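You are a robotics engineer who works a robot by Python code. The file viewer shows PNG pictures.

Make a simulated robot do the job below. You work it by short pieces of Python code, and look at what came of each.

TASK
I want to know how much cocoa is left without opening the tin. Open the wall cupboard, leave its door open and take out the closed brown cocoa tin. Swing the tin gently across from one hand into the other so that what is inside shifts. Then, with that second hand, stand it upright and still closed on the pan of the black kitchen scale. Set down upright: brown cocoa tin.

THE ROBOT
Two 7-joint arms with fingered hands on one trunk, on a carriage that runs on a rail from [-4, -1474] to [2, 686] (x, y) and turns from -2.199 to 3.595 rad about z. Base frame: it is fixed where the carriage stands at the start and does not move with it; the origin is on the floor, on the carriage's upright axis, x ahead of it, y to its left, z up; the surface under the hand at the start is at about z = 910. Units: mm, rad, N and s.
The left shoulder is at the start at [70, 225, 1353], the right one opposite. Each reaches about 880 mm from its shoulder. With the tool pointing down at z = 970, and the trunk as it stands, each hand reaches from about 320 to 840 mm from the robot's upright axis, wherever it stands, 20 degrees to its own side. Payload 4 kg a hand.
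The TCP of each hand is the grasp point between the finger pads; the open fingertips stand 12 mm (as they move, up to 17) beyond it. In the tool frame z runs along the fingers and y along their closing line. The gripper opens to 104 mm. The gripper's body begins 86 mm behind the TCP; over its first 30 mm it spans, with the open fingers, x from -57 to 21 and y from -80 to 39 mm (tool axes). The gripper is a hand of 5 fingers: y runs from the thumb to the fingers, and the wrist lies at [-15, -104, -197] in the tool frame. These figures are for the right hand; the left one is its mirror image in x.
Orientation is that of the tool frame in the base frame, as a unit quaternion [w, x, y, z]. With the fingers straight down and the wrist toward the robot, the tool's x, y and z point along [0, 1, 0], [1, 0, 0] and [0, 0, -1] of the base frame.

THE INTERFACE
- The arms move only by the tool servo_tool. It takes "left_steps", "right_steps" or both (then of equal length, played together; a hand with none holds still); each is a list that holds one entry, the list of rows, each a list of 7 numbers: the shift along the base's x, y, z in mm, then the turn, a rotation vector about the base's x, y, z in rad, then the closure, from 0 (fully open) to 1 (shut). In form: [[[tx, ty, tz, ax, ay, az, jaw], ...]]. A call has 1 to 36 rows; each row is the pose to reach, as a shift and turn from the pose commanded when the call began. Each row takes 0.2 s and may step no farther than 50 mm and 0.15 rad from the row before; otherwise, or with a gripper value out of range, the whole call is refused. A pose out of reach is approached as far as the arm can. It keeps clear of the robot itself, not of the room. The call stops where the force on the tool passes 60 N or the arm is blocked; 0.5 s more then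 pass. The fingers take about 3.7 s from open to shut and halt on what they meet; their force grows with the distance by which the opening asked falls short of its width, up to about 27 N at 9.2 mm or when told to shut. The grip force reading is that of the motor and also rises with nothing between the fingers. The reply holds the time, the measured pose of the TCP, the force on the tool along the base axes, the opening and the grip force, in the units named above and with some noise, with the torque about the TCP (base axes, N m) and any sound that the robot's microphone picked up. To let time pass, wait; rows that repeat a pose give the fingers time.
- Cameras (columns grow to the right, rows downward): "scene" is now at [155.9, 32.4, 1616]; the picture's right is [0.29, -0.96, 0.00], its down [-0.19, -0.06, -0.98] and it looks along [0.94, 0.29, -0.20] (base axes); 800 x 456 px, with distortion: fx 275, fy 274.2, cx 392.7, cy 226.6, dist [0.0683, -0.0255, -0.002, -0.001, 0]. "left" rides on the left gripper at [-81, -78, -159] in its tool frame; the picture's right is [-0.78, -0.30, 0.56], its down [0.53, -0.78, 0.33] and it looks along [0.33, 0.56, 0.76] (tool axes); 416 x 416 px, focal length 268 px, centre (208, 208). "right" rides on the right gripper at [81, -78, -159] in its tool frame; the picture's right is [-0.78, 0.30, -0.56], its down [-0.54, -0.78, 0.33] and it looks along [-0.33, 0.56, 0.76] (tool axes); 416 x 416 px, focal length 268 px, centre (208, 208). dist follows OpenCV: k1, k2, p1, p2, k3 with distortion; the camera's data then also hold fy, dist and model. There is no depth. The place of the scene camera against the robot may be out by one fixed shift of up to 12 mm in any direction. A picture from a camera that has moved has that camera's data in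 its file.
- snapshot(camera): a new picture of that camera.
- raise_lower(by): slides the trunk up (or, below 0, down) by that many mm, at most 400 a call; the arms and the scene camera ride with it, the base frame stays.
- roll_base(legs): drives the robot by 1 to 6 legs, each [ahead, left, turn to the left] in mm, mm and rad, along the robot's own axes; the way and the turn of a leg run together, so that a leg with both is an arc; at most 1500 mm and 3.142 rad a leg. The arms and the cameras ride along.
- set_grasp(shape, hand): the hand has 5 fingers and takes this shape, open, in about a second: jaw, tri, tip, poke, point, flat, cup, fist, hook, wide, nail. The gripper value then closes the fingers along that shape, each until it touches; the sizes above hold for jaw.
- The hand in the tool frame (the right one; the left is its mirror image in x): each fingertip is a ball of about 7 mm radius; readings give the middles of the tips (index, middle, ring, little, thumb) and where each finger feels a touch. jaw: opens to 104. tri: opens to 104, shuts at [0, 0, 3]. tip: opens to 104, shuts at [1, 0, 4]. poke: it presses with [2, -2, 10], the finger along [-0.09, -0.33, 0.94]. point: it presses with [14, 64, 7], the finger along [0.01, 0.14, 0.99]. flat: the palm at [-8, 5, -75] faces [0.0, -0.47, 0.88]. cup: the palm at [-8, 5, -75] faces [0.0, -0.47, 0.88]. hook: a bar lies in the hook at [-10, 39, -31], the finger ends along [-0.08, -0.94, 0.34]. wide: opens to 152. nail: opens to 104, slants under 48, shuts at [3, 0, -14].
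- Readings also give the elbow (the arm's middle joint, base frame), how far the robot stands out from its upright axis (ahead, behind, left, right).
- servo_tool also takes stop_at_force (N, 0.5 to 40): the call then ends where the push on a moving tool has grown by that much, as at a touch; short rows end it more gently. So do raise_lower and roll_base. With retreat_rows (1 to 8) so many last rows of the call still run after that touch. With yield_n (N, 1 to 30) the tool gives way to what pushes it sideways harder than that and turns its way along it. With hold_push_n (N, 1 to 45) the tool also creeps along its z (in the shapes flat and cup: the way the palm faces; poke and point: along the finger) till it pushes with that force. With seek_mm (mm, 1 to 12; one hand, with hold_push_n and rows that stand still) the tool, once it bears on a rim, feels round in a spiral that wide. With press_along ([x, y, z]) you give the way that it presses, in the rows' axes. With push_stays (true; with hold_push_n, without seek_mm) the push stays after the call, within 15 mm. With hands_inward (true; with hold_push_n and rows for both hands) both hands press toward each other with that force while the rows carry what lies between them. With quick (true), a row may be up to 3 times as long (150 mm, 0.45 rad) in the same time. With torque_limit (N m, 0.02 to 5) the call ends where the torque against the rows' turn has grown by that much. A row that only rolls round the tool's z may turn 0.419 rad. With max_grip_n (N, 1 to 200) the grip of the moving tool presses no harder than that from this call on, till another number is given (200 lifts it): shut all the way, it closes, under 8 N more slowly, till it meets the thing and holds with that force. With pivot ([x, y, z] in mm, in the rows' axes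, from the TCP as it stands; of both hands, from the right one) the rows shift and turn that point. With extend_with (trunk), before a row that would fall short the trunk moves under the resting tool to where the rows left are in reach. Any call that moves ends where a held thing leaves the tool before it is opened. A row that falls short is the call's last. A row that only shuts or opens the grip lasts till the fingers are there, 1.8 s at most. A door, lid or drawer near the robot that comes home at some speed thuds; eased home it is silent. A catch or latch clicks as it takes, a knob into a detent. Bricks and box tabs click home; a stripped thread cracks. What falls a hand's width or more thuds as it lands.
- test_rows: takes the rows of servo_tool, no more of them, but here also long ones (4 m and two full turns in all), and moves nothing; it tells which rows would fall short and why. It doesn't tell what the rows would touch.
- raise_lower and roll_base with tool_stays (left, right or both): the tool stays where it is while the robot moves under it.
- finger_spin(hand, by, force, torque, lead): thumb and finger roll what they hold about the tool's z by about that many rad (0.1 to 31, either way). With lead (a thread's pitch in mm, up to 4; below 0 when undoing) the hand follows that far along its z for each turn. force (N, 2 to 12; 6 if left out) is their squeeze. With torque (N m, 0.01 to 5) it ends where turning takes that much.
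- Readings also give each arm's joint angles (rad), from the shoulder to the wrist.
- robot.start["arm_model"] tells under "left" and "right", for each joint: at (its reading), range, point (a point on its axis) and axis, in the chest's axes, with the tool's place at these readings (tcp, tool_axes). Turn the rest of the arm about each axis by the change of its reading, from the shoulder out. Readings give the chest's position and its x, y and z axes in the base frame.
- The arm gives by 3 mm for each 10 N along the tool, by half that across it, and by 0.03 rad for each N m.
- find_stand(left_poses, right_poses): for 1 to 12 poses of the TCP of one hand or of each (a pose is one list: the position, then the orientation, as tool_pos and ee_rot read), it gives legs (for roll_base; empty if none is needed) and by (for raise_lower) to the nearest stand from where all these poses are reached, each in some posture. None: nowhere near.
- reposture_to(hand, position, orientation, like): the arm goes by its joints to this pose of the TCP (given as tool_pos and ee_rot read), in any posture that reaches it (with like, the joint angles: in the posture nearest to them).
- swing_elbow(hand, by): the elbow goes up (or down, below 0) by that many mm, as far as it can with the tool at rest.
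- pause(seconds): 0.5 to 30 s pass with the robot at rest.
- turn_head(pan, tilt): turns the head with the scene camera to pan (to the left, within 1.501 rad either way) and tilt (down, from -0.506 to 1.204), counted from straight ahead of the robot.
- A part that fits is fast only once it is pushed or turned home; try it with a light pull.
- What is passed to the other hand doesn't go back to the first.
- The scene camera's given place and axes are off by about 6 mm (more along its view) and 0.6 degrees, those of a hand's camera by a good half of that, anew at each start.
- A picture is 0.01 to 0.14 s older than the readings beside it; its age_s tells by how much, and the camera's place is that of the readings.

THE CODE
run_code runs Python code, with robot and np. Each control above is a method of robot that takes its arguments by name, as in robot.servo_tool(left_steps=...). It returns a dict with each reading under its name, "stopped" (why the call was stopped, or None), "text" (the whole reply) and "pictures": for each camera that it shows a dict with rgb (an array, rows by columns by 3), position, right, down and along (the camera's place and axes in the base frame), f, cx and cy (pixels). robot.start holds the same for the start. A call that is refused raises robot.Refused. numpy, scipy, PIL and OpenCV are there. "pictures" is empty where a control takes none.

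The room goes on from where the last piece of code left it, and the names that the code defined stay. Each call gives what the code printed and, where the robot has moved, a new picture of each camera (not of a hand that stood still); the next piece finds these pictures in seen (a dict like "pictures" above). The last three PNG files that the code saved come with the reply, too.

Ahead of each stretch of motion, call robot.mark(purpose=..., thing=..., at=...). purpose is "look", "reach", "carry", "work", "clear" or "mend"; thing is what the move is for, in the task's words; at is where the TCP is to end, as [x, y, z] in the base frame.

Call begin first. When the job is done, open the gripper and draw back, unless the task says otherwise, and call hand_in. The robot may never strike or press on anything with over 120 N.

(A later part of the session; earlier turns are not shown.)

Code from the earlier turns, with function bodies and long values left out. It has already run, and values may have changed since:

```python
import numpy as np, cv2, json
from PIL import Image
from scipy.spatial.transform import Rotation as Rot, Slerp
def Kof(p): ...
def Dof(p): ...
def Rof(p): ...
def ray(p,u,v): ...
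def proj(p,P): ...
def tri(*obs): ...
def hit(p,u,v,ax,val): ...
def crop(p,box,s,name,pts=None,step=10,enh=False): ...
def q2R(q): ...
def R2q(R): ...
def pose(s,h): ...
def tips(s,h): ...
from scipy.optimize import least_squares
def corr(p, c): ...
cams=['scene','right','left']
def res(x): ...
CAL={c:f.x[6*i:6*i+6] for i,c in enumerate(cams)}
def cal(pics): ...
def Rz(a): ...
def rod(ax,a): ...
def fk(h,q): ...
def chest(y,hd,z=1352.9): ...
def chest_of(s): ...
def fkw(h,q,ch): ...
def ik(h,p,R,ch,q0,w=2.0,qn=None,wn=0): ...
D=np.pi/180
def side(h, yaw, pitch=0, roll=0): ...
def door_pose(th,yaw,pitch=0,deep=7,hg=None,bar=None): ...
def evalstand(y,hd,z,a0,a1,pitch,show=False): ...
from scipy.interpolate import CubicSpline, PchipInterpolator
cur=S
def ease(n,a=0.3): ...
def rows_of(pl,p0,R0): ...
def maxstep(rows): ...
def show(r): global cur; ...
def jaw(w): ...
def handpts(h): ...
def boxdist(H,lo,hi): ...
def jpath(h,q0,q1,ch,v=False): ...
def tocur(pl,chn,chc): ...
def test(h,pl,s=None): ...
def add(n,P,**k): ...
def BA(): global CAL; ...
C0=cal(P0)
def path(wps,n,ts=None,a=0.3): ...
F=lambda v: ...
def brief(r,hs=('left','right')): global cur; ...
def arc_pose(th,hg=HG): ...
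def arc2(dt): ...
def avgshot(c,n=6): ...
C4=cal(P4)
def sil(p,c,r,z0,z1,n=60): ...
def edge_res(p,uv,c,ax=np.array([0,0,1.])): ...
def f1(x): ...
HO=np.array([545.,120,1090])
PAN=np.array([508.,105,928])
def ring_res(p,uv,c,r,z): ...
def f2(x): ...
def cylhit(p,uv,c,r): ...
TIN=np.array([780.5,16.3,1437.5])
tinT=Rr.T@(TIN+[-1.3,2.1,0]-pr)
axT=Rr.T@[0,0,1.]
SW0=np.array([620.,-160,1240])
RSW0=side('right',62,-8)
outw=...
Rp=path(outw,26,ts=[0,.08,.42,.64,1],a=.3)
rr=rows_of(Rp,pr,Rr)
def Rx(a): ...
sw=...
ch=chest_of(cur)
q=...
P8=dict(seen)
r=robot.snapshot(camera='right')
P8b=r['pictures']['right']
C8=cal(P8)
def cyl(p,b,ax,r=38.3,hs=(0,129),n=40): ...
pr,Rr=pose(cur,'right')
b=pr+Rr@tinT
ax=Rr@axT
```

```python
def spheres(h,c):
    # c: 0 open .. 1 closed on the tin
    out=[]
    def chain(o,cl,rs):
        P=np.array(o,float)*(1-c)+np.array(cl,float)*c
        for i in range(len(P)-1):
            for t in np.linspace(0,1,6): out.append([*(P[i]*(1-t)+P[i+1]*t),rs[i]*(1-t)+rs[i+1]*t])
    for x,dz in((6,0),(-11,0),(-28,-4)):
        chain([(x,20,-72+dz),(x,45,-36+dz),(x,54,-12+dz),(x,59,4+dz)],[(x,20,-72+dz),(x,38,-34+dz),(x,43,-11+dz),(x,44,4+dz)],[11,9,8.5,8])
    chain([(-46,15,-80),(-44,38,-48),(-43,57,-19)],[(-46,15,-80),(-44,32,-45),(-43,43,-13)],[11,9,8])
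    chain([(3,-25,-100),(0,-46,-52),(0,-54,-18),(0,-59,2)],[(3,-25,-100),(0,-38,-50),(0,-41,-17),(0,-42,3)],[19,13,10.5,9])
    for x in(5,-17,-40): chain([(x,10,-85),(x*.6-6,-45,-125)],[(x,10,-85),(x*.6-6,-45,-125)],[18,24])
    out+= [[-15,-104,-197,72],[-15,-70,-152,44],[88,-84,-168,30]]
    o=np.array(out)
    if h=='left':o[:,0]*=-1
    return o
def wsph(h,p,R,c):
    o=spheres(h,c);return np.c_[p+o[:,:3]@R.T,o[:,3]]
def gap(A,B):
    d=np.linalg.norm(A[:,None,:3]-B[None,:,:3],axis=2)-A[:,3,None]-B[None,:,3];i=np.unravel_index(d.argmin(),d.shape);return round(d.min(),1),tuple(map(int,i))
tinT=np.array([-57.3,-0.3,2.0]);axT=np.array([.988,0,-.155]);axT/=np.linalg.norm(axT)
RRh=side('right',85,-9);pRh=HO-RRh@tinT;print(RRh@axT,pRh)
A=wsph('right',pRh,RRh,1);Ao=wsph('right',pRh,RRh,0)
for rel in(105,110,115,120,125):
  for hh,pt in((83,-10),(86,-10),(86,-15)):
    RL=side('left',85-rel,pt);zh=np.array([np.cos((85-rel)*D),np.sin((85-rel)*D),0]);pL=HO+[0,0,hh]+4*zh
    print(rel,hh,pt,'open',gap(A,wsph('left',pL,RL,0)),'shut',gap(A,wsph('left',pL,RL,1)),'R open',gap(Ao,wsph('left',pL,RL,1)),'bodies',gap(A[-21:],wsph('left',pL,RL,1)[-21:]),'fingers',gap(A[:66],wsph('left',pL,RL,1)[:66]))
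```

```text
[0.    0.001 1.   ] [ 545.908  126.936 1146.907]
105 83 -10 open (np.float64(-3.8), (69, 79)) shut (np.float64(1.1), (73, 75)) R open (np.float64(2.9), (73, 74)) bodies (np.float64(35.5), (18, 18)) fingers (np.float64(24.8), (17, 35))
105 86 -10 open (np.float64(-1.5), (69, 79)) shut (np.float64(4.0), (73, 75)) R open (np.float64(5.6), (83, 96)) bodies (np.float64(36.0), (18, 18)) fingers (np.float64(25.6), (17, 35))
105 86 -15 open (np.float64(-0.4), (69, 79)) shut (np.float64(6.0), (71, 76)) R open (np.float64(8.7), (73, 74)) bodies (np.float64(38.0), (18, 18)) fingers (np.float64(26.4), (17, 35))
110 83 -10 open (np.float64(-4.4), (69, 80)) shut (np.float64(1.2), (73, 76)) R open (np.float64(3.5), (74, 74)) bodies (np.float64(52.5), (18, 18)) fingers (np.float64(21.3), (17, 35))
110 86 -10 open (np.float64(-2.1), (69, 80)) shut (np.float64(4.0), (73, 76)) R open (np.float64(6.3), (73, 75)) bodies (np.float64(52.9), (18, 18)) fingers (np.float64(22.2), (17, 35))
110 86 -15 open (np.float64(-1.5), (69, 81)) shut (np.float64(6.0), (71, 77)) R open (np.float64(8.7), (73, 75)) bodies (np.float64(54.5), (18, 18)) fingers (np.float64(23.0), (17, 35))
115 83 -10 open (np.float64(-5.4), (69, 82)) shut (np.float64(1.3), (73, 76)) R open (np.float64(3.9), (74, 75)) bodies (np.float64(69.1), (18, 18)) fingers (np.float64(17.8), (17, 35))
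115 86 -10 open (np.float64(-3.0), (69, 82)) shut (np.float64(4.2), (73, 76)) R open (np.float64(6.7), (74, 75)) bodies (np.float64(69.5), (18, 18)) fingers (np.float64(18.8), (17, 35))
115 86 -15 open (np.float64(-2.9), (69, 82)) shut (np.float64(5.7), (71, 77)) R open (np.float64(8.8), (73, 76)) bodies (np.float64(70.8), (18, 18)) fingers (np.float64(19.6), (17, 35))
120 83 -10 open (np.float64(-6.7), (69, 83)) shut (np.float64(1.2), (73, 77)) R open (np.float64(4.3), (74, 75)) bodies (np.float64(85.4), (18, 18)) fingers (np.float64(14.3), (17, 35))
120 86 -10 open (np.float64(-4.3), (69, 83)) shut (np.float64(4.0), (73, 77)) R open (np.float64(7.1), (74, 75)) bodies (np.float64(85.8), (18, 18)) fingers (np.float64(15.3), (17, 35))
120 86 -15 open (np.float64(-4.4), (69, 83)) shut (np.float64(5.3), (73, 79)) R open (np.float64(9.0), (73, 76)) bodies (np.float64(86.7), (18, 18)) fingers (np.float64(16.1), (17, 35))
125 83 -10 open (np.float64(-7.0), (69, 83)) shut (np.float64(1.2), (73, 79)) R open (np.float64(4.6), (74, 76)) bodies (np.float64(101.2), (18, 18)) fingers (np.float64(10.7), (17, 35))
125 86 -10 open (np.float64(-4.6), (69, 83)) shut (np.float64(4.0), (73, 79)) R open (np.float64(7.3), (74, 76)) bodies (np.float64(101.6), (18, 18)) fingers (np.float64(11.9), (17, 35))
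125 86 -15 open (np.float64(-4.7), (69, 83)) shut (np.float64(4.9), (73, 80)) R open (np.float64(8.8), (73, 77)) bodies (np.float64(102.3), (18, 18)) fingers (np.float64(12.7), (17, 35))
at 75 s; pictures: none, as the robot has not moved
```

```python
RRh=side('right',80,-9);pRh=HO-RRh@tinT
RLh=side('left',-30,-15);zh=np.array([np.cos(-30*D),np.sin(-30*D),0]);pLh=HO+[0,0,93]+5*zh
pl,Rl=pose(cur,'left');pr,Rr=pose(cur,'right')
N=27;k=np.arange(1,N+1)
# right TCP: pendulum-like arc across to the left
kp=[0,5,10,15,21,N]
PP=np.array([pr,pr+[-3,30,-38],[603,-30,1135],[578,75,1128],pRh+[8,-7,-3],pRh])
pos=PchipInterpolator(kp,PP)(k)
tilt=PchipInterpolator([-1,0,7,17,22,N],[0,0,-38,14,0,0])(k)
yaw=PchipInterpolator([-1,0,20,N],[0,0,1,1])(k)
sl=Slerp([0,1],Rot.from_matrix([Rr,RRh]))
Rp=[(p,Rx(t*D)@sl(np.clip(y,0,1)).as_matrix(),1) for p,t,y in zip(pos,tilt,yaw)]
posL=PchipInterpolator([0,8,19,N,N+1],[pl,pl,pLh-72*zh+[0,0,9],pLh,pLh])(k)
sL=Slerp([0,1],Rot.from_matrix([Rl,RLh]))
L=[(p,sL(np.clip((i-8)/11,0,1)).as_matrix(),0) for i,p in zip(k,posL)]
rl,rr=rows_of(L,pl,Rl),rows_of(Rp,pr,Rr);print(maxstep(rl),maxstep(rr))
print(robot.test_rows(left_steps=rl,right_steps=rr)['text'])
def tingap(Sp,b,ax):
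    v=Sp[:,:3]-b;h=v@ax;rad=np.linalg.norm(v-np.outer(h,ax),axis=1)
    return round((np.hypot(np.maximum(rad-39,0),np.maximum(0,np.maximum(-h,h-130)))-Sp[:,3]).min(),1)
for i,((p,R,j),(p2,R2,j2)) in enumerate(zip(Rp,L)):
    B=wsph('left',p2,R2,0);print(i+1,p.round(),round(tilt[i]),p2.round(),gap(wsph('right',p,R,1),B),tingap(B,p+R@tinT,R@axT))
```

```text
(np.float64(12.4), np.float64(0.008)) (np.float64(28.2), np.float64(0.142))
every row is in reach
left fingertips at the last pose, as now bent (base frame): [[582.0, 163.0, 1188.0], [580.0, 167.0, 1171.0], [574.0, 171.0, 1156.0], [553.0, 180.0, 1146.0], [522.0, 64.0, 1183.0]]
right fingertips at the last pose, as now bent (base frame): [[590.0, 124.0, 1153.0], [591.0, 122.0, 1136.0], [591.0, 115.0, 1120.0], [585.0, 101.0, 1107.0], [506.0, 137.0, 1147.0]]
1 [ 618. -159. 1234.] -2 [ 454.  183. 1185.] (np.float64(300.1), (83, 83)) 308.4
2 [ 618. -154. 1228.] -8 [ 454.  183. 1185.] (np.float64(295.2), (83, 83)) 306.1
3 [ 617. -148. 1220.] -15 [ 454.  183. 1185.] (np.float64(288.7), (83, 83)) 297.6
4 [ 616. -139. 1211.] -23 [ 454.  183. 1185.] (np.float64(281.6), (83, 83)) 282.0
5 [ 615. -130. 1202.] -30 [ 454.  183. 1185.] (np.float64(274.3), (83, 83)) 264.9
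6 [ 614. -117. 1189.] -36 [ 454.  183. 1185.] (np.float64(263.8), (83, 83)) 246.7
7 [ 612.  -98. 1172.] -38 [ 454.  183. 1185.] (np.float64(248.6), (83, 83)) 227.1
8 [ 609.  -76. 1156.] -37 [ 454.  183. 1185.] (np.float64(230.9), (104, 83)) 208.4
9 [ 606.  -52. 1142.] -33 [ 454.  183. 1185.] (np.float64(212.4), (83, 83)) 191.0
10 [ 603.  -30. 1135.] -27 [ 455.  181. 1186.] (np.float64(193.5), (83, 83)) 175.9
11 [ 599.   -8. 1133.] -20 [ 457.  180. 1187.] (np.float64(172.9), (83, 83)) 161.1
12 [ 594.   16. 1131.] -12 [ 459.  177. 1187.] (np.float64(151.1), (83, 83)) 145.0
13 [ 588.   40. 1129.] -4 [ 462.  174. 1188.] (np.float64(130.5), (83, 83)) 128.6
14 [ 583.   60. 1128.] 3 [ 466.  171. 1189.] (np.float64(113.3), (83, 83)) 112.9
15 [ 578.   75. 1128.] 9 [ 470.  168. 1190.] (np.float64(100.2), (83, 83)) 99.5
16 [ 573.   86. 1129.] 13 [ 474.  164. 1191.] (np.float64(89.3), (82, 83)) 87.3
17 [ 569.   96. 1132.] 14 [ 478.  161. 1191.] (np.float64(78.6), (80, 83)) 74.6
18 [ 564.  104. 1135.] 13 [ 482.  157. 1192.] (np.float64(67.9), (77, 83)) 62.4
19 [ 560.  111. 1139.] 9 [ 487.  154. 1192.] (np.float64(57.1), (75, 83)) 51.9
20 [ 557.  117. 1142.] 5 [ 493.  149. 1192.] (np.float64(45.2), (74, 83)) 42.7
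21 [ 555.  120. 1144.] 1 [ 502.  144. 1191.] (np.float64(32.4), (71, 83)) 33.6
22 [ 553.  122. 1145.] 0 [ 512.  138. 1189.] (np.float64(21.0), (71, 83)) 24.6
23 [ 551.  123. 1145.] 0 [ 523.  132. 1188.] (np.float64(11.3), (70, 83)) 17.2
24 [ 549.  125. 1146.] 0 [ 533.  126. 1186.] (np.float64(5.2), (69, 83)) 12.3
25 [ 548.  126. 1147.] 0 [ 541.  122. 1184.] (np.float64(3.4), (69, 83)) 8.2
26 [ 547.  127. 1147.] 0 [ 547.  119. 1183.] (np.float64(4.0), (68, 83)) 5.3
27 [ 547.  127. 1147.] 0 [ 549.  118. 1183.] (np.float64(4.6), (68, 82)) 4.2
at 77 s; pictures: scene
```

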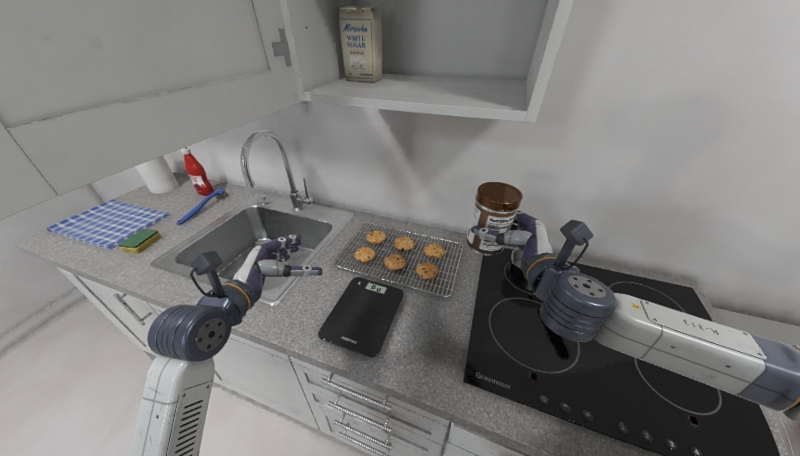

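```python
robot.mark(purpose="carry",thing="brown cocoa tin, swung across into the other hand",at=F(pRh))
brief(robot.servo_tool(left_steps=rl,right_steps=rr))
```

```text
t: 83.8
left_tool_pos: [549.9, 117.0, 1182.4]
left_ee_rot: [0.588, 0.206, 0.766, -0.157]
left_force: [-0.7, 0.9, 0.0]
left_wrist_torque: [-0.01, 0.02, 0.01]
left_gripper_width: 98.8
left_finger_force: 0.1
left_shape: jaw
left_fingertips: [[-5.7, 59.3, 3.0], [10.6, 58.9, 4.5], [28.2, 59.8, 0.9], [42.4, 56.7, -19.1], [-0.4, -58.7, 2.1]]
left_joint angles: [0.38, 0.236, -0.469, 1.979, 0.019, -0.878, 1.773]
left_elbow: [63.1, 170.2, 1051.6]
right_tool_pos: [546.8, 127.5, 1147.5]
right_ee_rot: [-0.421, 0.581, 0.487, 0.498]
right_force: [0.1, -0.7, -2.3]
right_wrist_torque: [-0.02, 0.02, 0.05]
right_gripper_width: 71.2
right_finger_force: 16.4
right_shape: jaw
right_fingertips: [[5.2, 43.0, 5.0], [-11.1, 43.9, 3.0], [-28.2, 43.8, 0.0], [-42.7, 42.9, -13.0], [0.1, -41.9, 2.5]]
right_touch: [[5.6, 38.8, -1.2], [-11.7, 39.1, 3.2], [-26.5, 39.1, 1.5], -, [0.3, -36.7, -0.7]]
right_joint angles: [0.52, 0.269, -0.866, 1.803, -0.426, -0.803, 2.424]
right_elbow: [351.9, -353.1, 1070.3]
left joints allow a turn about the tool's z of: [5.76, -2.094]
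right joints allow a turn about the tool's z of: [2.094, -0.698]
trunk travel left (down, up): [-848.0, 92.0]
robot x, y, heading: [0.1, -188.9, 0.451]
chest position: [-0.4, -187.0, 1351.8]
stopped: None
at 84 s; pictures: scene, right, left
```

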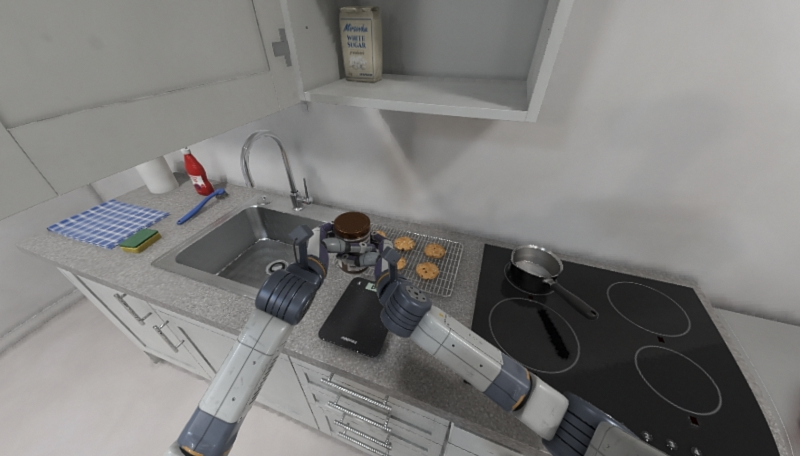

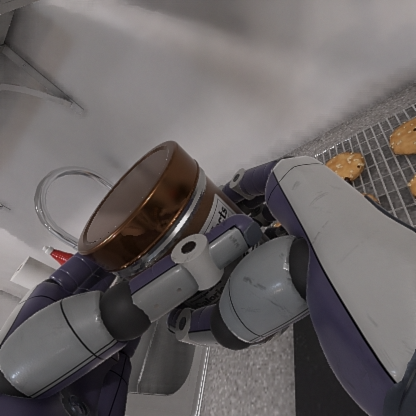

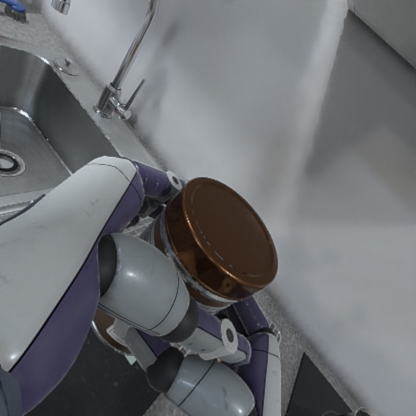

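```python
P9=dict(seen);C9=cal(P9);S9=cur
pl,Rl=pose(cur,'left');pr,Rr=pose(cur,'right');b=pr+Rr@tinT;ax=Rr@axT
print('tin axis at left TCP, in left tool',Rl.T@(b+ax*((pl-b)@ax)-pl),'left tip heights',(tips(cur,'left')-b)@ax)
crop(C9['left'],(85,145,300,400),4,'a.png',pts=cyl(C9['left'],b,ax),enh=(10,150),step=20)
crop(C9['scene'],(300,200,405,290),10,'b.png',pts=cyl(C9['scene'],b,ax),enh=(10,170))
```

```text
tin axis at left TCP, in left tool [ 1.426  0.822 -5.452] left tip heights [96.524 80.376 64.26  55.595 91.867]
at 84 s; pictures: a.png, b.png
```

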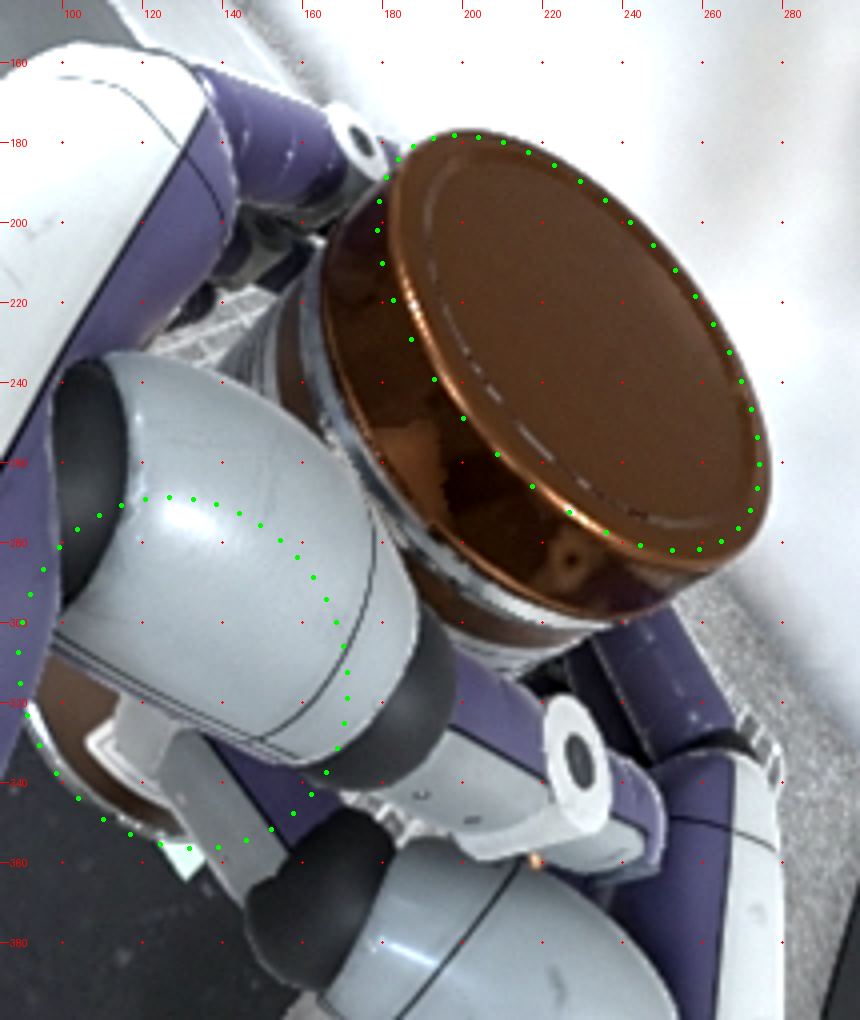

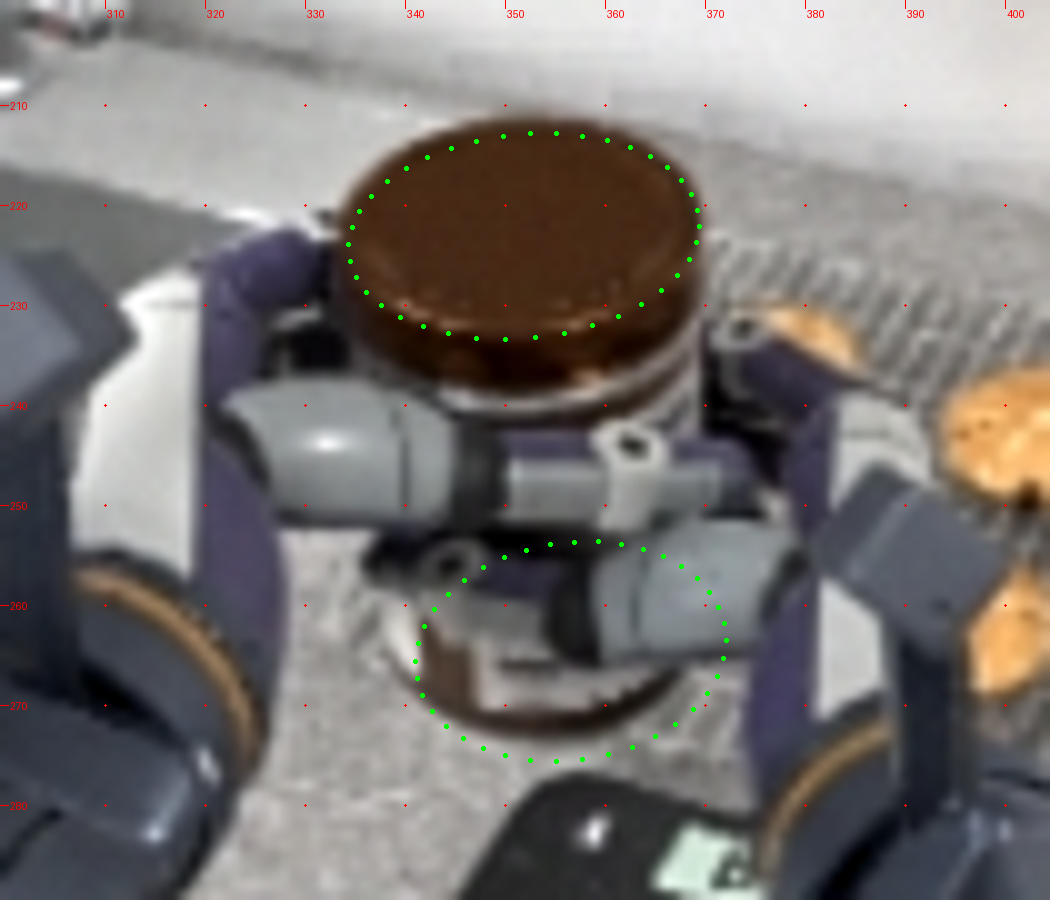

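```python
robot.mark(purpose="reach",thing="brown cocoa tin, taken by the second hand",at=F(pl))
brief(robot.servo_tool(left_steps=[[[0,0,0,0,0,0,.2],[0,0,0,0,0,0,1]]],max_grip_n=16))
```

```text
t: 85.7
left_tool_pos: [550.3, 117.3, 1182.4]
left_ee_rot: [0.588, 0.207, 0.766, -0.157]
left_force: [1.3, 1.8, 0.5]
left_mean force: [0.64, 0.73, 0.18]
left_wrist_torque: [0.07, -0.01, 0.02]
left_gripper_width: 70.5
left_finger_force: 16.4
left_shape: jaw
left_fingertips: [[-6.1, 42.7, 4.0], [10.8, 44.7, 3.3], [27.6, 47.3, -0.1], [42.8, 44.2, -13.0], [-1.0, -39.5, 3.1]]
left_touch: [[-6.4, 38.4, -0.5], [11.3, 40.1, 3.5], [28.4, 42.0, 1.0], [42.4, 38.7, -10.7], [-0.6, -35.6, -1.2]]
left_joint angles: [0.382, 0.234, -0.469, 1.977, 0.017, -0.878, 1.772]
left_elbow: [63.6, 170.0, 1049.9]
right_tool_pos: [546.8, 127.1, 1147.2]
right_ee_rot: [-0.42, 0.581, 0.487, 0.499]
right_force: [-2.6, -0.8, -3.6]
right_mean force: [-0.71, -0.66, -3.64]
right_wrist_torque: [-0.05, -0.03, 0.0]
right_gripper_width: 70.7
right_finger_force: 15.4
right_shape: jaw
right_fingertips: [[5.2, 43.0, 5.0], [-11.1, 43.9, 3.0], [-28.2, 43.8, 0.0], [-42.7, 42.9, -13.0], [-0.7, -41.6, 2.1]]
right_touch: [[6.1, 38.8, -1.4], [-10.7, 39.2, 2.7], [-27.8, 39.5, 0.9], -, [-1.6, -37.2, -1.4]]
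right_joint angles: [0.52, 0.269, -0.866, 1.803, -0.428, -0.805, 2.424]
right_elbow: [350.1, -349.5, 1071.2]
left joints allow a turn about the tool's z of: [5.76, -2.094]
trunk travel left (down, up): [-848.0, 92.0]
robot x, y, heading: [0.1, -188.9, 0.451]
chest position: [-0.3, -186.9, 1351.8]
stopped: None
at 86 s; pictures: scene, left
```

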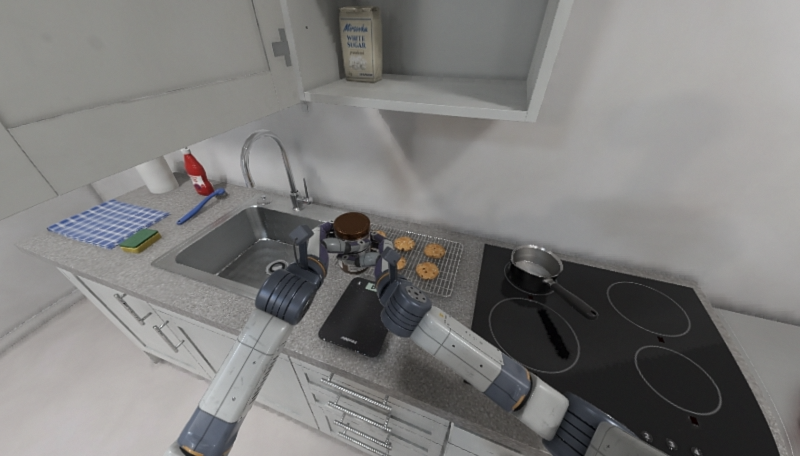

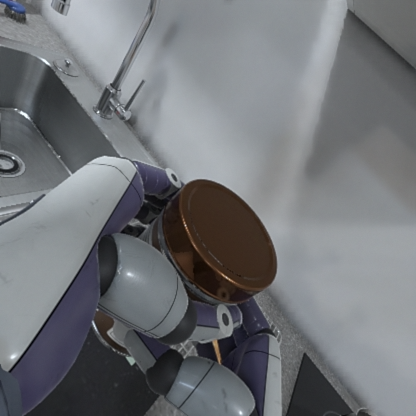

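```python
pl,Rl=pose(cur,'left');pr,Rr=pose(cur,'right');b=pr+Rr@tinT;ax=Rr@axT
tinL=Rl.T@(b-pl);axL=Rl.T@ax
zr=Rr[:,2]*[1,1,0];zr/=np.linalg.norm(zr)
restR=np.array([500.,-150,1160])
Rp=[(pr,Rr,0)]*2+path([(pr,Rr,0),(pr-85*zr+[0,0,-3],Rr,0),(restR,side('right',68,-12),0)],14,a=.4)
rr=rows_of(Rp,pr,Rr);t=test('right',Rp);print(maxstep(rr),t)
B=wsph('left',pl,Rl,1)
g=[(gap(wsph('right',p,R,0),B)[0],tingap(wsph('right',p,R,0),b,ax)) for p,R,j in Rp];print(np.array(g).T)
assert t.startswith('every') and np.min(g)>2
robot.mark(purpose="clear",thing="brown cocoa tin",at=F(restR))
brief(robot.servo_tool(right_steps=rr))
```

```text
(np.float64(28.3), np.float64(0.039)) every row is in reach
[[ 13.5  13.5  16.1  20.1  26.2  34.   48.3  67.9  89.9 112.7 135.7 158.  177.6 190.7 198.7 201.5]
 [  4.4   4.4   5.9   9.8  15.8  27.7  46.7  70.2  95.1 119.9 144.6 168.1 188.5 204.3 214.2 217.6]]
t: 90.2
left_tool_pos: [549.4, 115.7, 1181.5]
left_ee_rot: [0.588, 0.206, 0.766, -0.157]
left_force: [-0.4, 0.0, -0.1]
left_wrist_torque: [-0.01, -0.03, -0.02]
left_gripper_width: 69.9
left_finger_force: 16.3
left_shape: jaw
left_fingertips: [[-6.1, 42.7, 4.0], [10.8, 44.7, 3.3], [27.6, 47.3, -0.1], [42.7, 43.9, -12.5], [0.3, -40.9, 2.2]]
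left_touch: [[-5.1, 38.3, 0.2], [12.4, 40.4, 2.8], [28.9, 42.1, 1.5], [41.4, 39.5, -10.0], [0.0, -36.2, -1.2]]
left_joint angles: [0.379, 0.234, -0.469, 1.977, 0.019, -0.876, 1.773]
left_elbow: [58.1, 170.2, 1049.1]
right_tool_pos: [499.9, -149.0, 1161.3]
right_ee_rot: [-0.352, 0.643, 0.437, 0.522]
right_force: [-0.3, -0.5, -0.3]
right_wrist_torque: [0.01, 0.0, -0.03]
right_gripper_width: 97.7
right_finger_force: 0.1
right_shape: jaw
right_fingertips: [[4.6, 54.6, 3.7], [-11.0, 58.9, 3.3], [-28.1, 58.5, 0.5], [-43.2, 54.4, -18.2], [-0.1, -60.0, 2.2]]
right_joint angles: [-0.159, 0.901, -0.442, 2.498, -0.489, -0.918, 2.613]
right_elbow: [256.6, -602.2, 1131.1]
right joints allow a turn about the tool's z of: [0.0, -2.618]
trunk travel left (down, up): [-848.0, 92.0]
robot x, y, heading: [0.1, -188.9, 0.451]
chest position: [-0.3, -186.9, 1352.0]
stopped: None
at 91 s; pictures: scene, right
```

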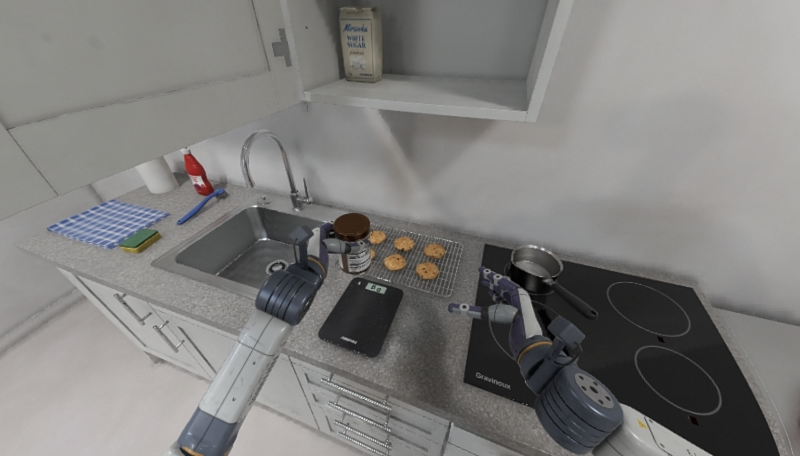

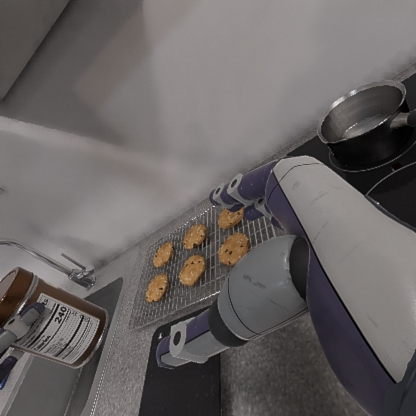

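```python
S10=cur
P10={c:avgshot(c,3) for c in cams};C10=cal(P10)
pl,Rl=pose(cur,'left');b=pl+Rl@tinL;ax=Rl@axL
crop(C10['left'],(80,165,290,385),5,'a.png',pts=cyl(C10['left'],b,ax),enh=(10,150))
crop(C10['scene'],(320,202,390,285),12,'b.png',pts=cyl(C10['scene'],b,ax),enh=(10,170))
crop(C10['right'],(0,258,120,378),8,'c.png',pts=cyl(C10['right'],b,ax),enh=(10,170))
```

```text
at 97 s; pictures: a.png, b.png, c.png
```

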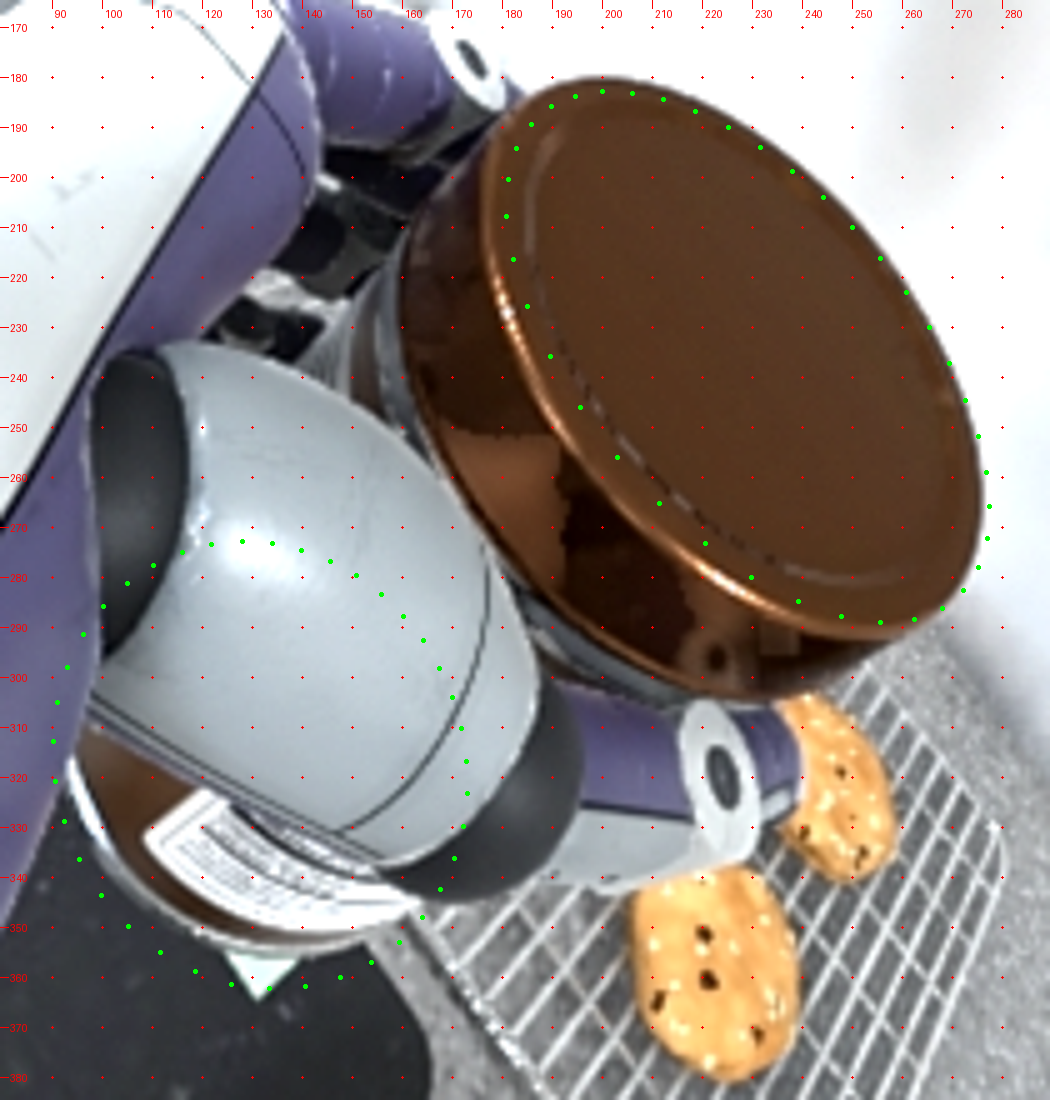

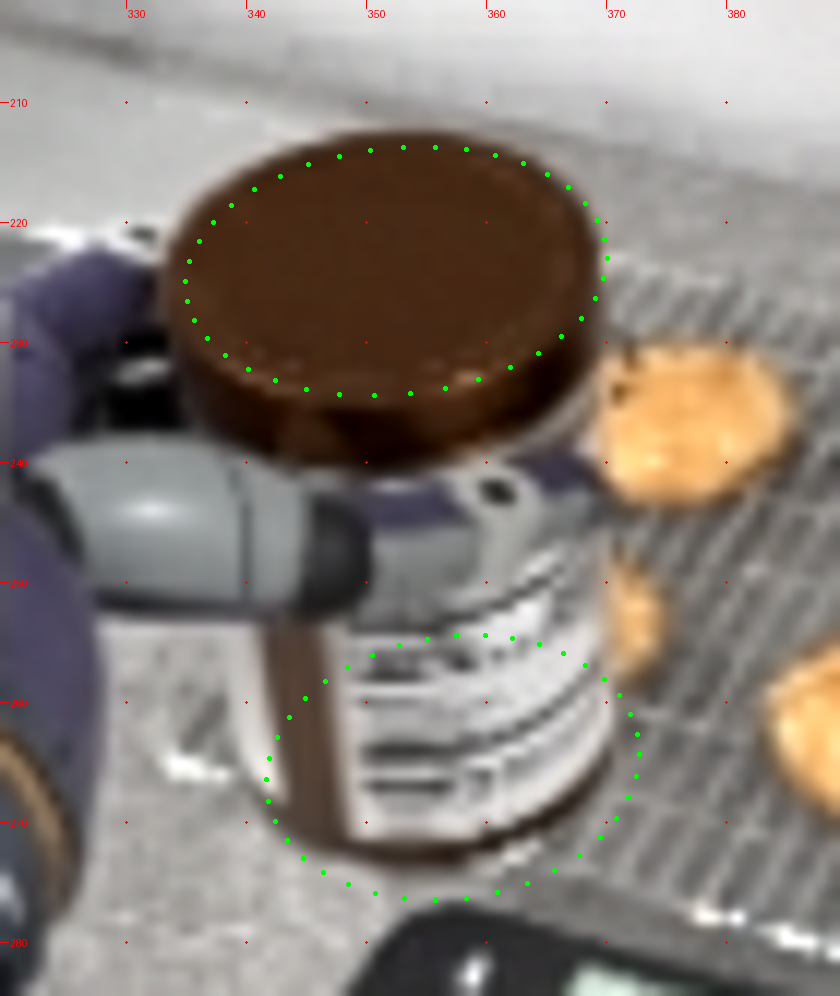

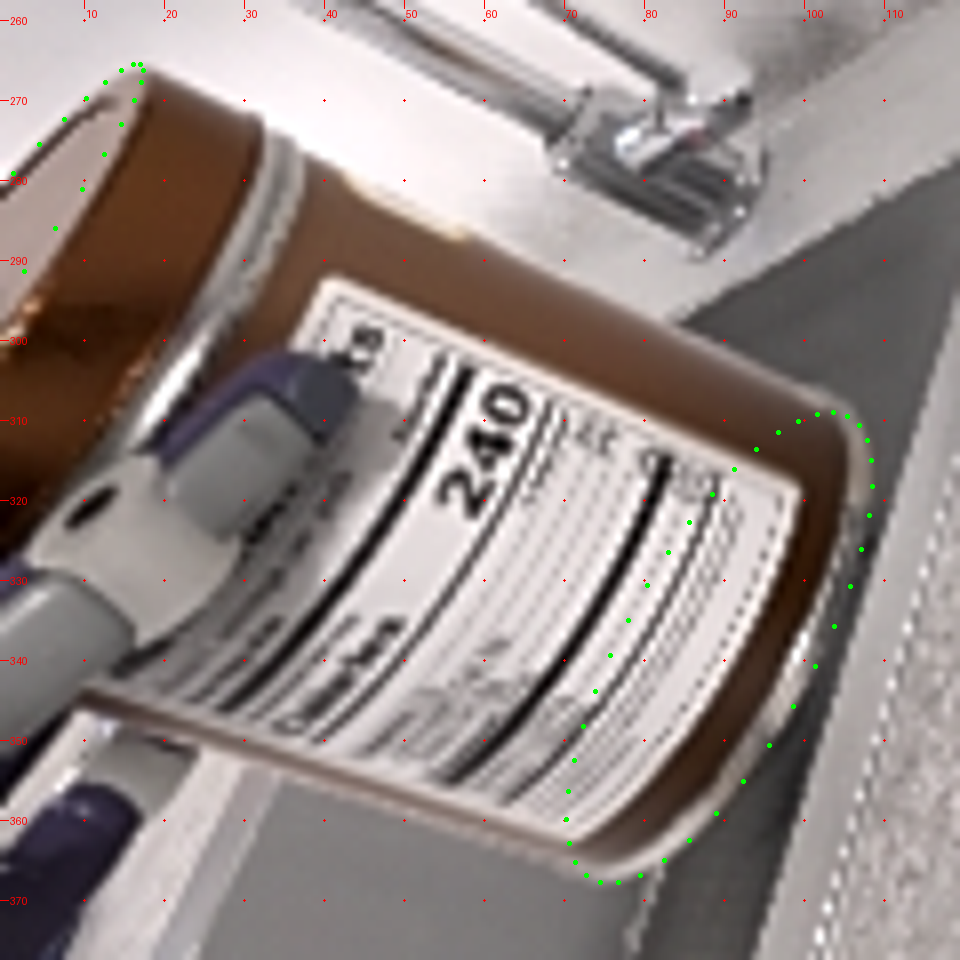

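```python
def circ_d(p,uv,b,ax,h,r):
    o,d=ray(p,*uv);c=b+ax*h;t=((c-o)@ax)/(d@ax);v=o+t*d-c;n=v/np.linalg.norm(v)
    tang=np.cross(ax,n);m=np.cross(tang,d);m/=np.linalg.norm(m)
    return (np.linalg.norm(v)-r)*abs(m@n)
top={'left':[(200,180),(220,184.3),(240,197.5),(260,220),(272,245),(276.3,265),(270,284),(250,290.5),(230,285),(210,271.5),(190,247),(180.5,226),(177,205)],
     'scene':[(353,212.3),(340,216),(333.3,224.5),(369.8,222.5),(364,214.8),(350,234.3),(358.5,233)],'right':[(3.5,295),(14,279),(17.8,267.5),(8,272)]}
bot={'left':[(93.5,321),(100,336),(112,348.5),(124,354.5),(140,356),(152,353)],'scene':[(341,268.3),(346,272.5),(353,274),(362,273.2),(369.5,267)],'right':[(108,318),(104,333),(97,347.5),(86,362),(76,367.5)]}
sides=[('right',(40,278.2)),('right',(80,296.3)),('right',(97,305.5)),('right',(12,347.3)),('right',(65,364))]
wt={'left':1,'right':1,'scene':.6}
def f3(x):
    b=x[:3];ax=np.array([x[3],x[4],1]);ax/=np.linalg.norm(ax);off={'left':np.zeros(3),'scene':x[8:11],'right':x[11:14]}
    r=[wt[c]*circ_d(C10[c],uv,b+off[c],ax,x[5],x[6]) for c in top for uv in top[c]]+[wt[c]*circ_d(C10[c],uv,b+off[c],ax,0,x[7]) for c in bot for uv in bot[c]]
    r+=[edge_res(C10[c],uv,b+off[c],ax)-37.7 for c,uv in sides]
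    return r+list(x[8:]/3)+[(x[5]-128)/2,(x[6]-38.7)/.7,(x[7]-38.3)/.7]
f=least_squares(f3,np.r_[b,0,0,128,39,38.3,np.zeros(6)]);print(f.x,f.cost)
b=f.x[:3];ax=np.array([f.x[3],f.x[4],1]);ax/=np.linalg.norm(ax);print('lean',np.degrees(np.arccos(ax[2])))
tinL=Rl.T@(b-pl);axL=Rl.T@ax;print(tinL,axL)
s=C10['scene']
for a,c,d in[((367.6,281.8),(388,401.3),(329.5,241.5)),((364.3,288.6),(382.2,406.8),(334.5,249)),((383.7,294),(397.8,419.7),(352.8,239.3)),((386.5,287),(403.6,413.8),(347.5,232))]:
    print(tri((s,*a),(C4['scene'],*c),(C0['left'],*d)))
print([hit(s,*uv,2,925).round() for uv in[(352.5,275),(404.5,288.7),(375.5,359),(314.5,337.5)]])
print([hit(C0['left'],*uv,2,925).round() for uv in [(315,247),(362,221.5),(409,285),(352,310)]])
```

```text
[ 546.781  122.381 1092.038   -0.03    -0.025  126.547   39.042   38.527    0.559    1.24     1.738   -1.304   -2.734   -1.259] 4.727946405887369
lean 2.218603433021718
[87.872  4.318 17.744] [-0.962 -0.035 -0.272]
(array([631.886, 139.267, 922.774]), [3.2, 2.3, 2.2])
(array([603.429, 137.72 , 923.854]), [2.6, 1.8, 0.9])
(array([603.27 ,  74.351, 924.912]), [2.8, 1.9, 1.2])
(array([631.306,  75.686, 923.636]), [3.7, 2.8, 2.5])
[array([641., 199., 925.]), array([645.,  25., 925.]), array([419.,  24., 925.]), array([417., 192., 925.])]
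[array([639., 187., 925.]), array([640.,  19., 925.]), array([422.,  22., 925.]), array([420., 190., 925.])]
at 97 s; pictures: none, as the robot has not moved
```

```python
PAN=np.array([511.,106,925])
rv=np.cross(ax,[0,0,1]);RLp=Rot.from_rotvec(rv).as_matrix()@Rl
pP=PAN-RLp@tinL
L=path([(pl,Rl,1),(pP+[0,0,55],RLp,1),(pP+[0,0,15],RLp,1)],13,a=.45)
t=test('left',L+[(pP-[0,0,10],RLp,1)]);rl=rows_of(L,pl,Rl);print(pP,maxstep(rl),t)
assert t.startswith('every')
robot.mark(purpose="carry",thing="brown cocoa tin onto the pan of the black kitchen scale",at=F(pP))
r=robot.servo_tool(left_steps=rl);brief(r,['left'])
if r['stopped'] is None:
    r=robot.servo_tool(left_steps=[[[0,0,-1.5*k,0,0,0,1] for k in range(1,15)]],stop_at_force=3);brief(r,['left'])
pl,Rl=pose(cur,'left');print('tin base',pl+Rl@tinL,Rl@axL)
```

```text
[ 516.297  101.517 1014.481] (np.float64(18.0), np.float64(0.007)) every row is in reach
t: 102.5
left_tool_pos: [515.6, 101.5, 1028.5]
left_ee_rot: [0.58, 0.195, 0.772, -0.173]
left_force: [-0.7, -0.1, -0.5]
left_wrist_torque: [-0.03, -0.02, 0.04]
left_gripper_width: 69.4
left_finger_force: 16.5
left_shape: jaw
left_fingertips: [[-6.0, 41.7, 4.2], [11.6, 43.2, 3.9], [29.1, 46.6, 0.0], [42.9, 42.3, -13.5], [-0.7, -41.3, 3.2]]
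left_touch: [[-5.4, 39.1, 1.0], [10.4, 39.9, 3.3], [27.2, 40.4, 1.2], [42.7, 38.2, -10.3], [0.0, -36.6, -1.6]]
left_joint angles: [0.093, 0.213, -0.459, 1.808, -0.15, -0.497, 1.829]
left_elbow: [-18.0, 124.7, 1019.2]
left joints allow a turn about the tool's z of: [5.411, -1.92]
trunk travel left (down, up): [-848.0, 92.0]
robot x, y, heading: [0.1, -188.9, 0.451]
chest position: [-0.3, -187.0, 1352.1]
stopped: None
t: 105.6
left_tool_pos: [517.2, 101.7, 1021.3]
left_ee_rot: [0.58, 0.198, 0.771, -0.17]
left_force: [0.8, -0.7, 0.9]
left_wrist_torque: [0.06, 0.02, 0.02]
left_gripper_width: 69.3
left_finger_force: 16.3
left_shape: jaw
left_fingertips: [[-6.5, 43.2, 4.0], [10.3, 43.8, 3.8], [26.6, 46.8, 0.5], [43.1, 43.3, -12.3], [-1.6, -40.4, 2.8]]
left_touch: [[-6.5, 38.4, 0.6], [10.5, 40.1, 3.2], [27.9, 40.8, 1.1], [42.2, 39.0, -9.2], [-0.5, -36.0, -1.0]]
left_joint angles: [0.082, 0.202, -0.454, 1.782, -0.164, -0.463, 1.82]
left_elbow: [-20.3, 120.4, 1022.9]
left joints allow a turn about the tool's z of: [5.411, -1.745]
trunk travel left (down, up): [-848.0, 92.0]
robot x, y, heading: [0.1, -188.9, 0.451]
chest position: [-0.7, -187.2, 1352.1]
stopped in row 11 (left hand): the force on the tool changed by as much as was asked; the commanded pose now lies on the row's line, as far along as the tool got
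stopped: stopped in row 11 (left hand): the force on the tool changed by as much as was asked; the commanded pose now lies on the row's line, as far along as the tool got
tin base [512.271 106.204 931.799] [-0.004 -0.     1.   ]
at 106 s; pictures: scene, left
```

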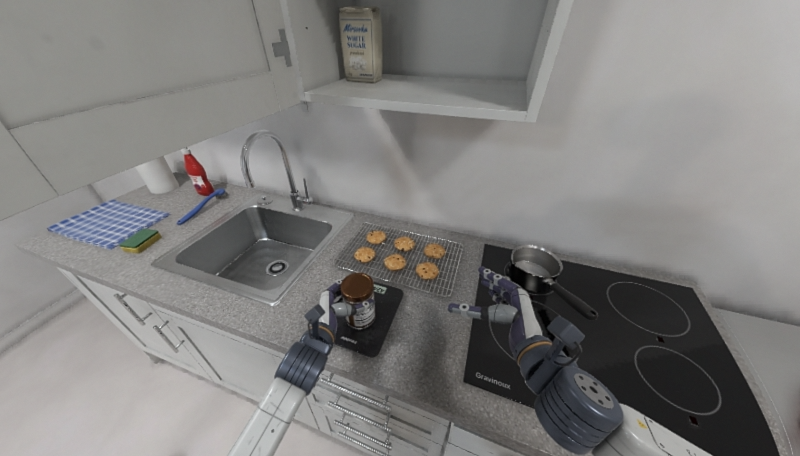

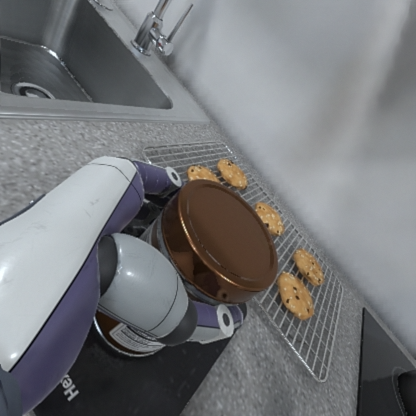

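```python
P11={c:avgshot(c,2) for c in('scene','right')};C11=cal(P11)
b=pl+Rl@tinL
a=crop(C11['scene'],(320,265,410,350),8,'a1.png',enh=(10,170));c=crop(C10['scene'],(320,265,410,350),8,'a2.png',enh=(10,170))
im=Image.new('RGB',(1440,680));im.paste(c,(0,0));im.paste(a,(720,0));im.save('a.png')
crop(C11['right'],(40,280,240,416),5,'b.png',enh=(5,150),step=20)
import os;os.remove('a1.png');os.remove('a2.png')
```

```text
at 110 s; pictures: a.png, b.png
```

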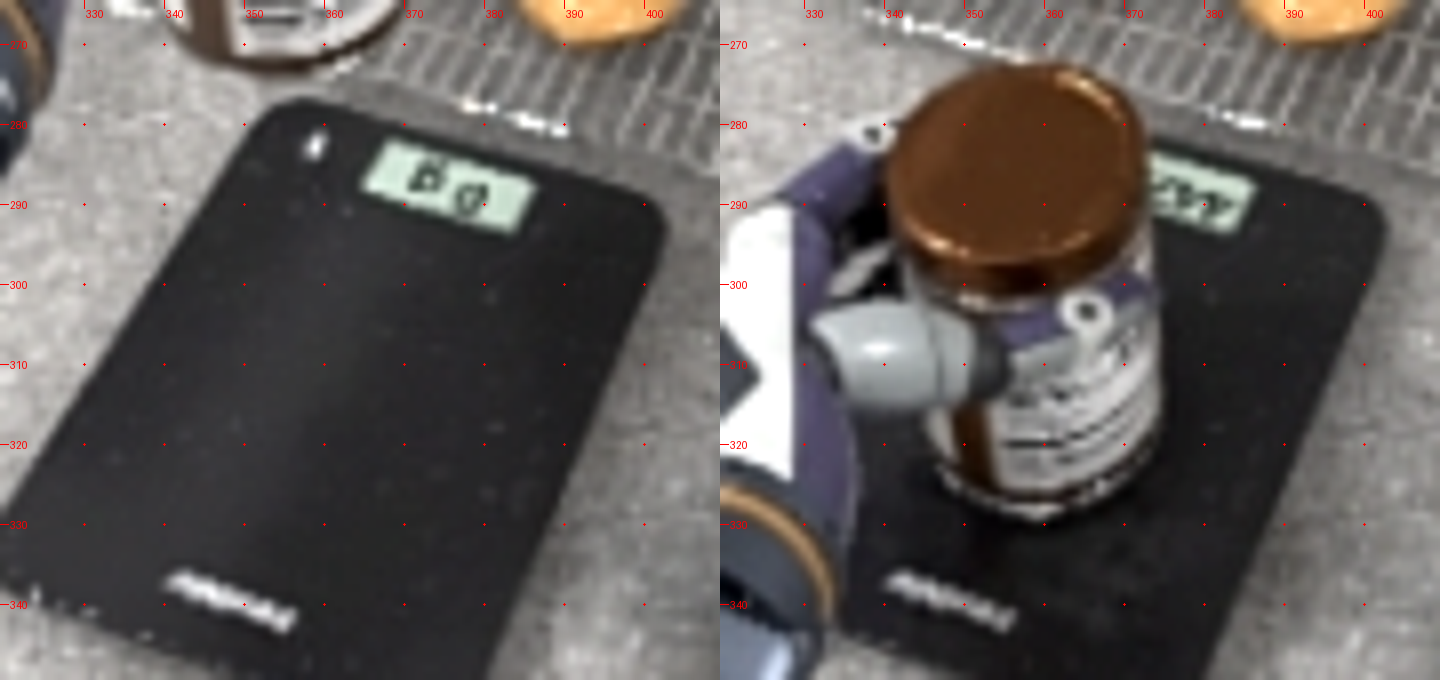

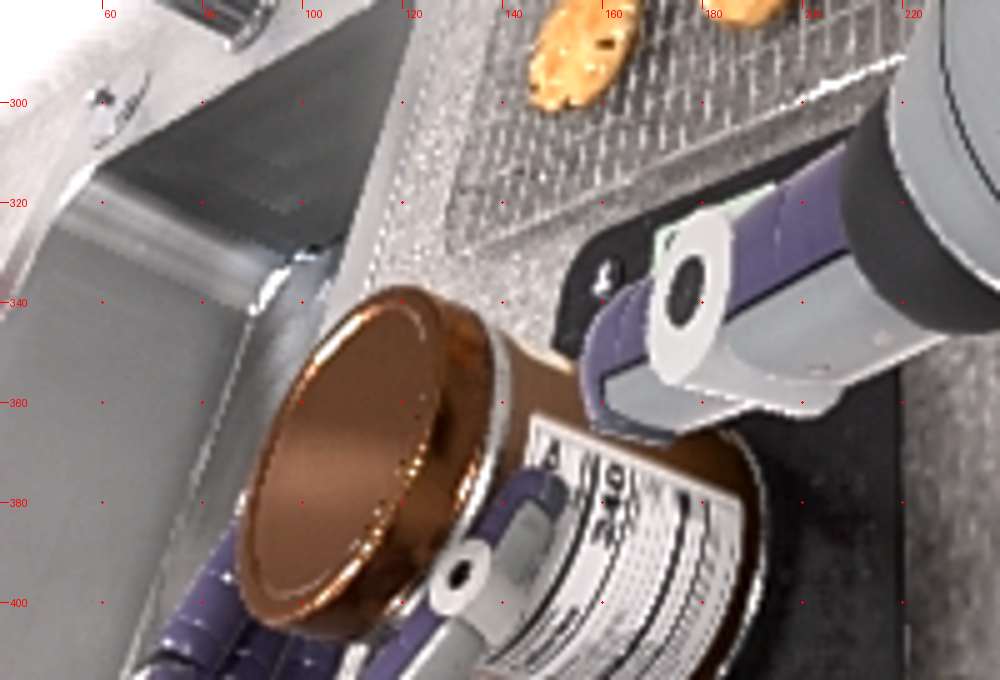

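```python
pl,Rl=pose(cur,'left');b=pl+Rl@tinL
lcam=cal(dict(left=P10['left']))['left'];p10,R10=pose(S10,'left')
def camat(p,R):
    q=dict(lcam);M=R@R10.T;q['position']=p+M@(lcam['position']-p10)
    for k in('right','down','along'):q[k]=M@lcam[k]
    return q
disp=np.array([[631.9,139,924],[603.4,138,924],[603.3,74.4,924],[631.3,75.7,924]])
for p,yaw,pt in[([430,270,1130],-30,-15),([440,290,1130],-25,-15),([450,290,1120],-20,-15),([470,290,1120],-25,-20)]:
    c=camat(np.array(p,float),side('left',yaw,pt))
    occ=[]
    for d in disp:
        Ls=np.linspace(d,c['position'],200);occ.append(tingap(np.c_[Ls,np.zeros(200)],b,np.array([0,0,1.])))
    print(p,yaw,proj(c,disp).round().tolist(),np.array(occ))
```

```text
[430, 270, 1130] -30 [[241.0, 337.0], [234.0, 349.0], [261.0, 384.0], [266.0, 370.0]] [32.9 24.4  0.   0. ]
[440, 290, 1130] -25 [[250.0, 366.0], [242.0, 379.0], [269.0, 421.0], [275.0, 405.0]] [35.7 26.7  0.   0. ]
[450, 290, 1120] -20 [[254.0, 385.0], [245.0, 398.0], [273.0, 447.0], [280.0, 430.0]] [33.6 25.1  0.   0. ]
[470, 290, 1120] -25 [[262.0, 372.0], [253.0, 387.0], [285.0, 431.0], [291.0, 413.0]] [38.8 29.4  0.   0.2]
at 110 s; pictures: none, as the robot has not moved
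```

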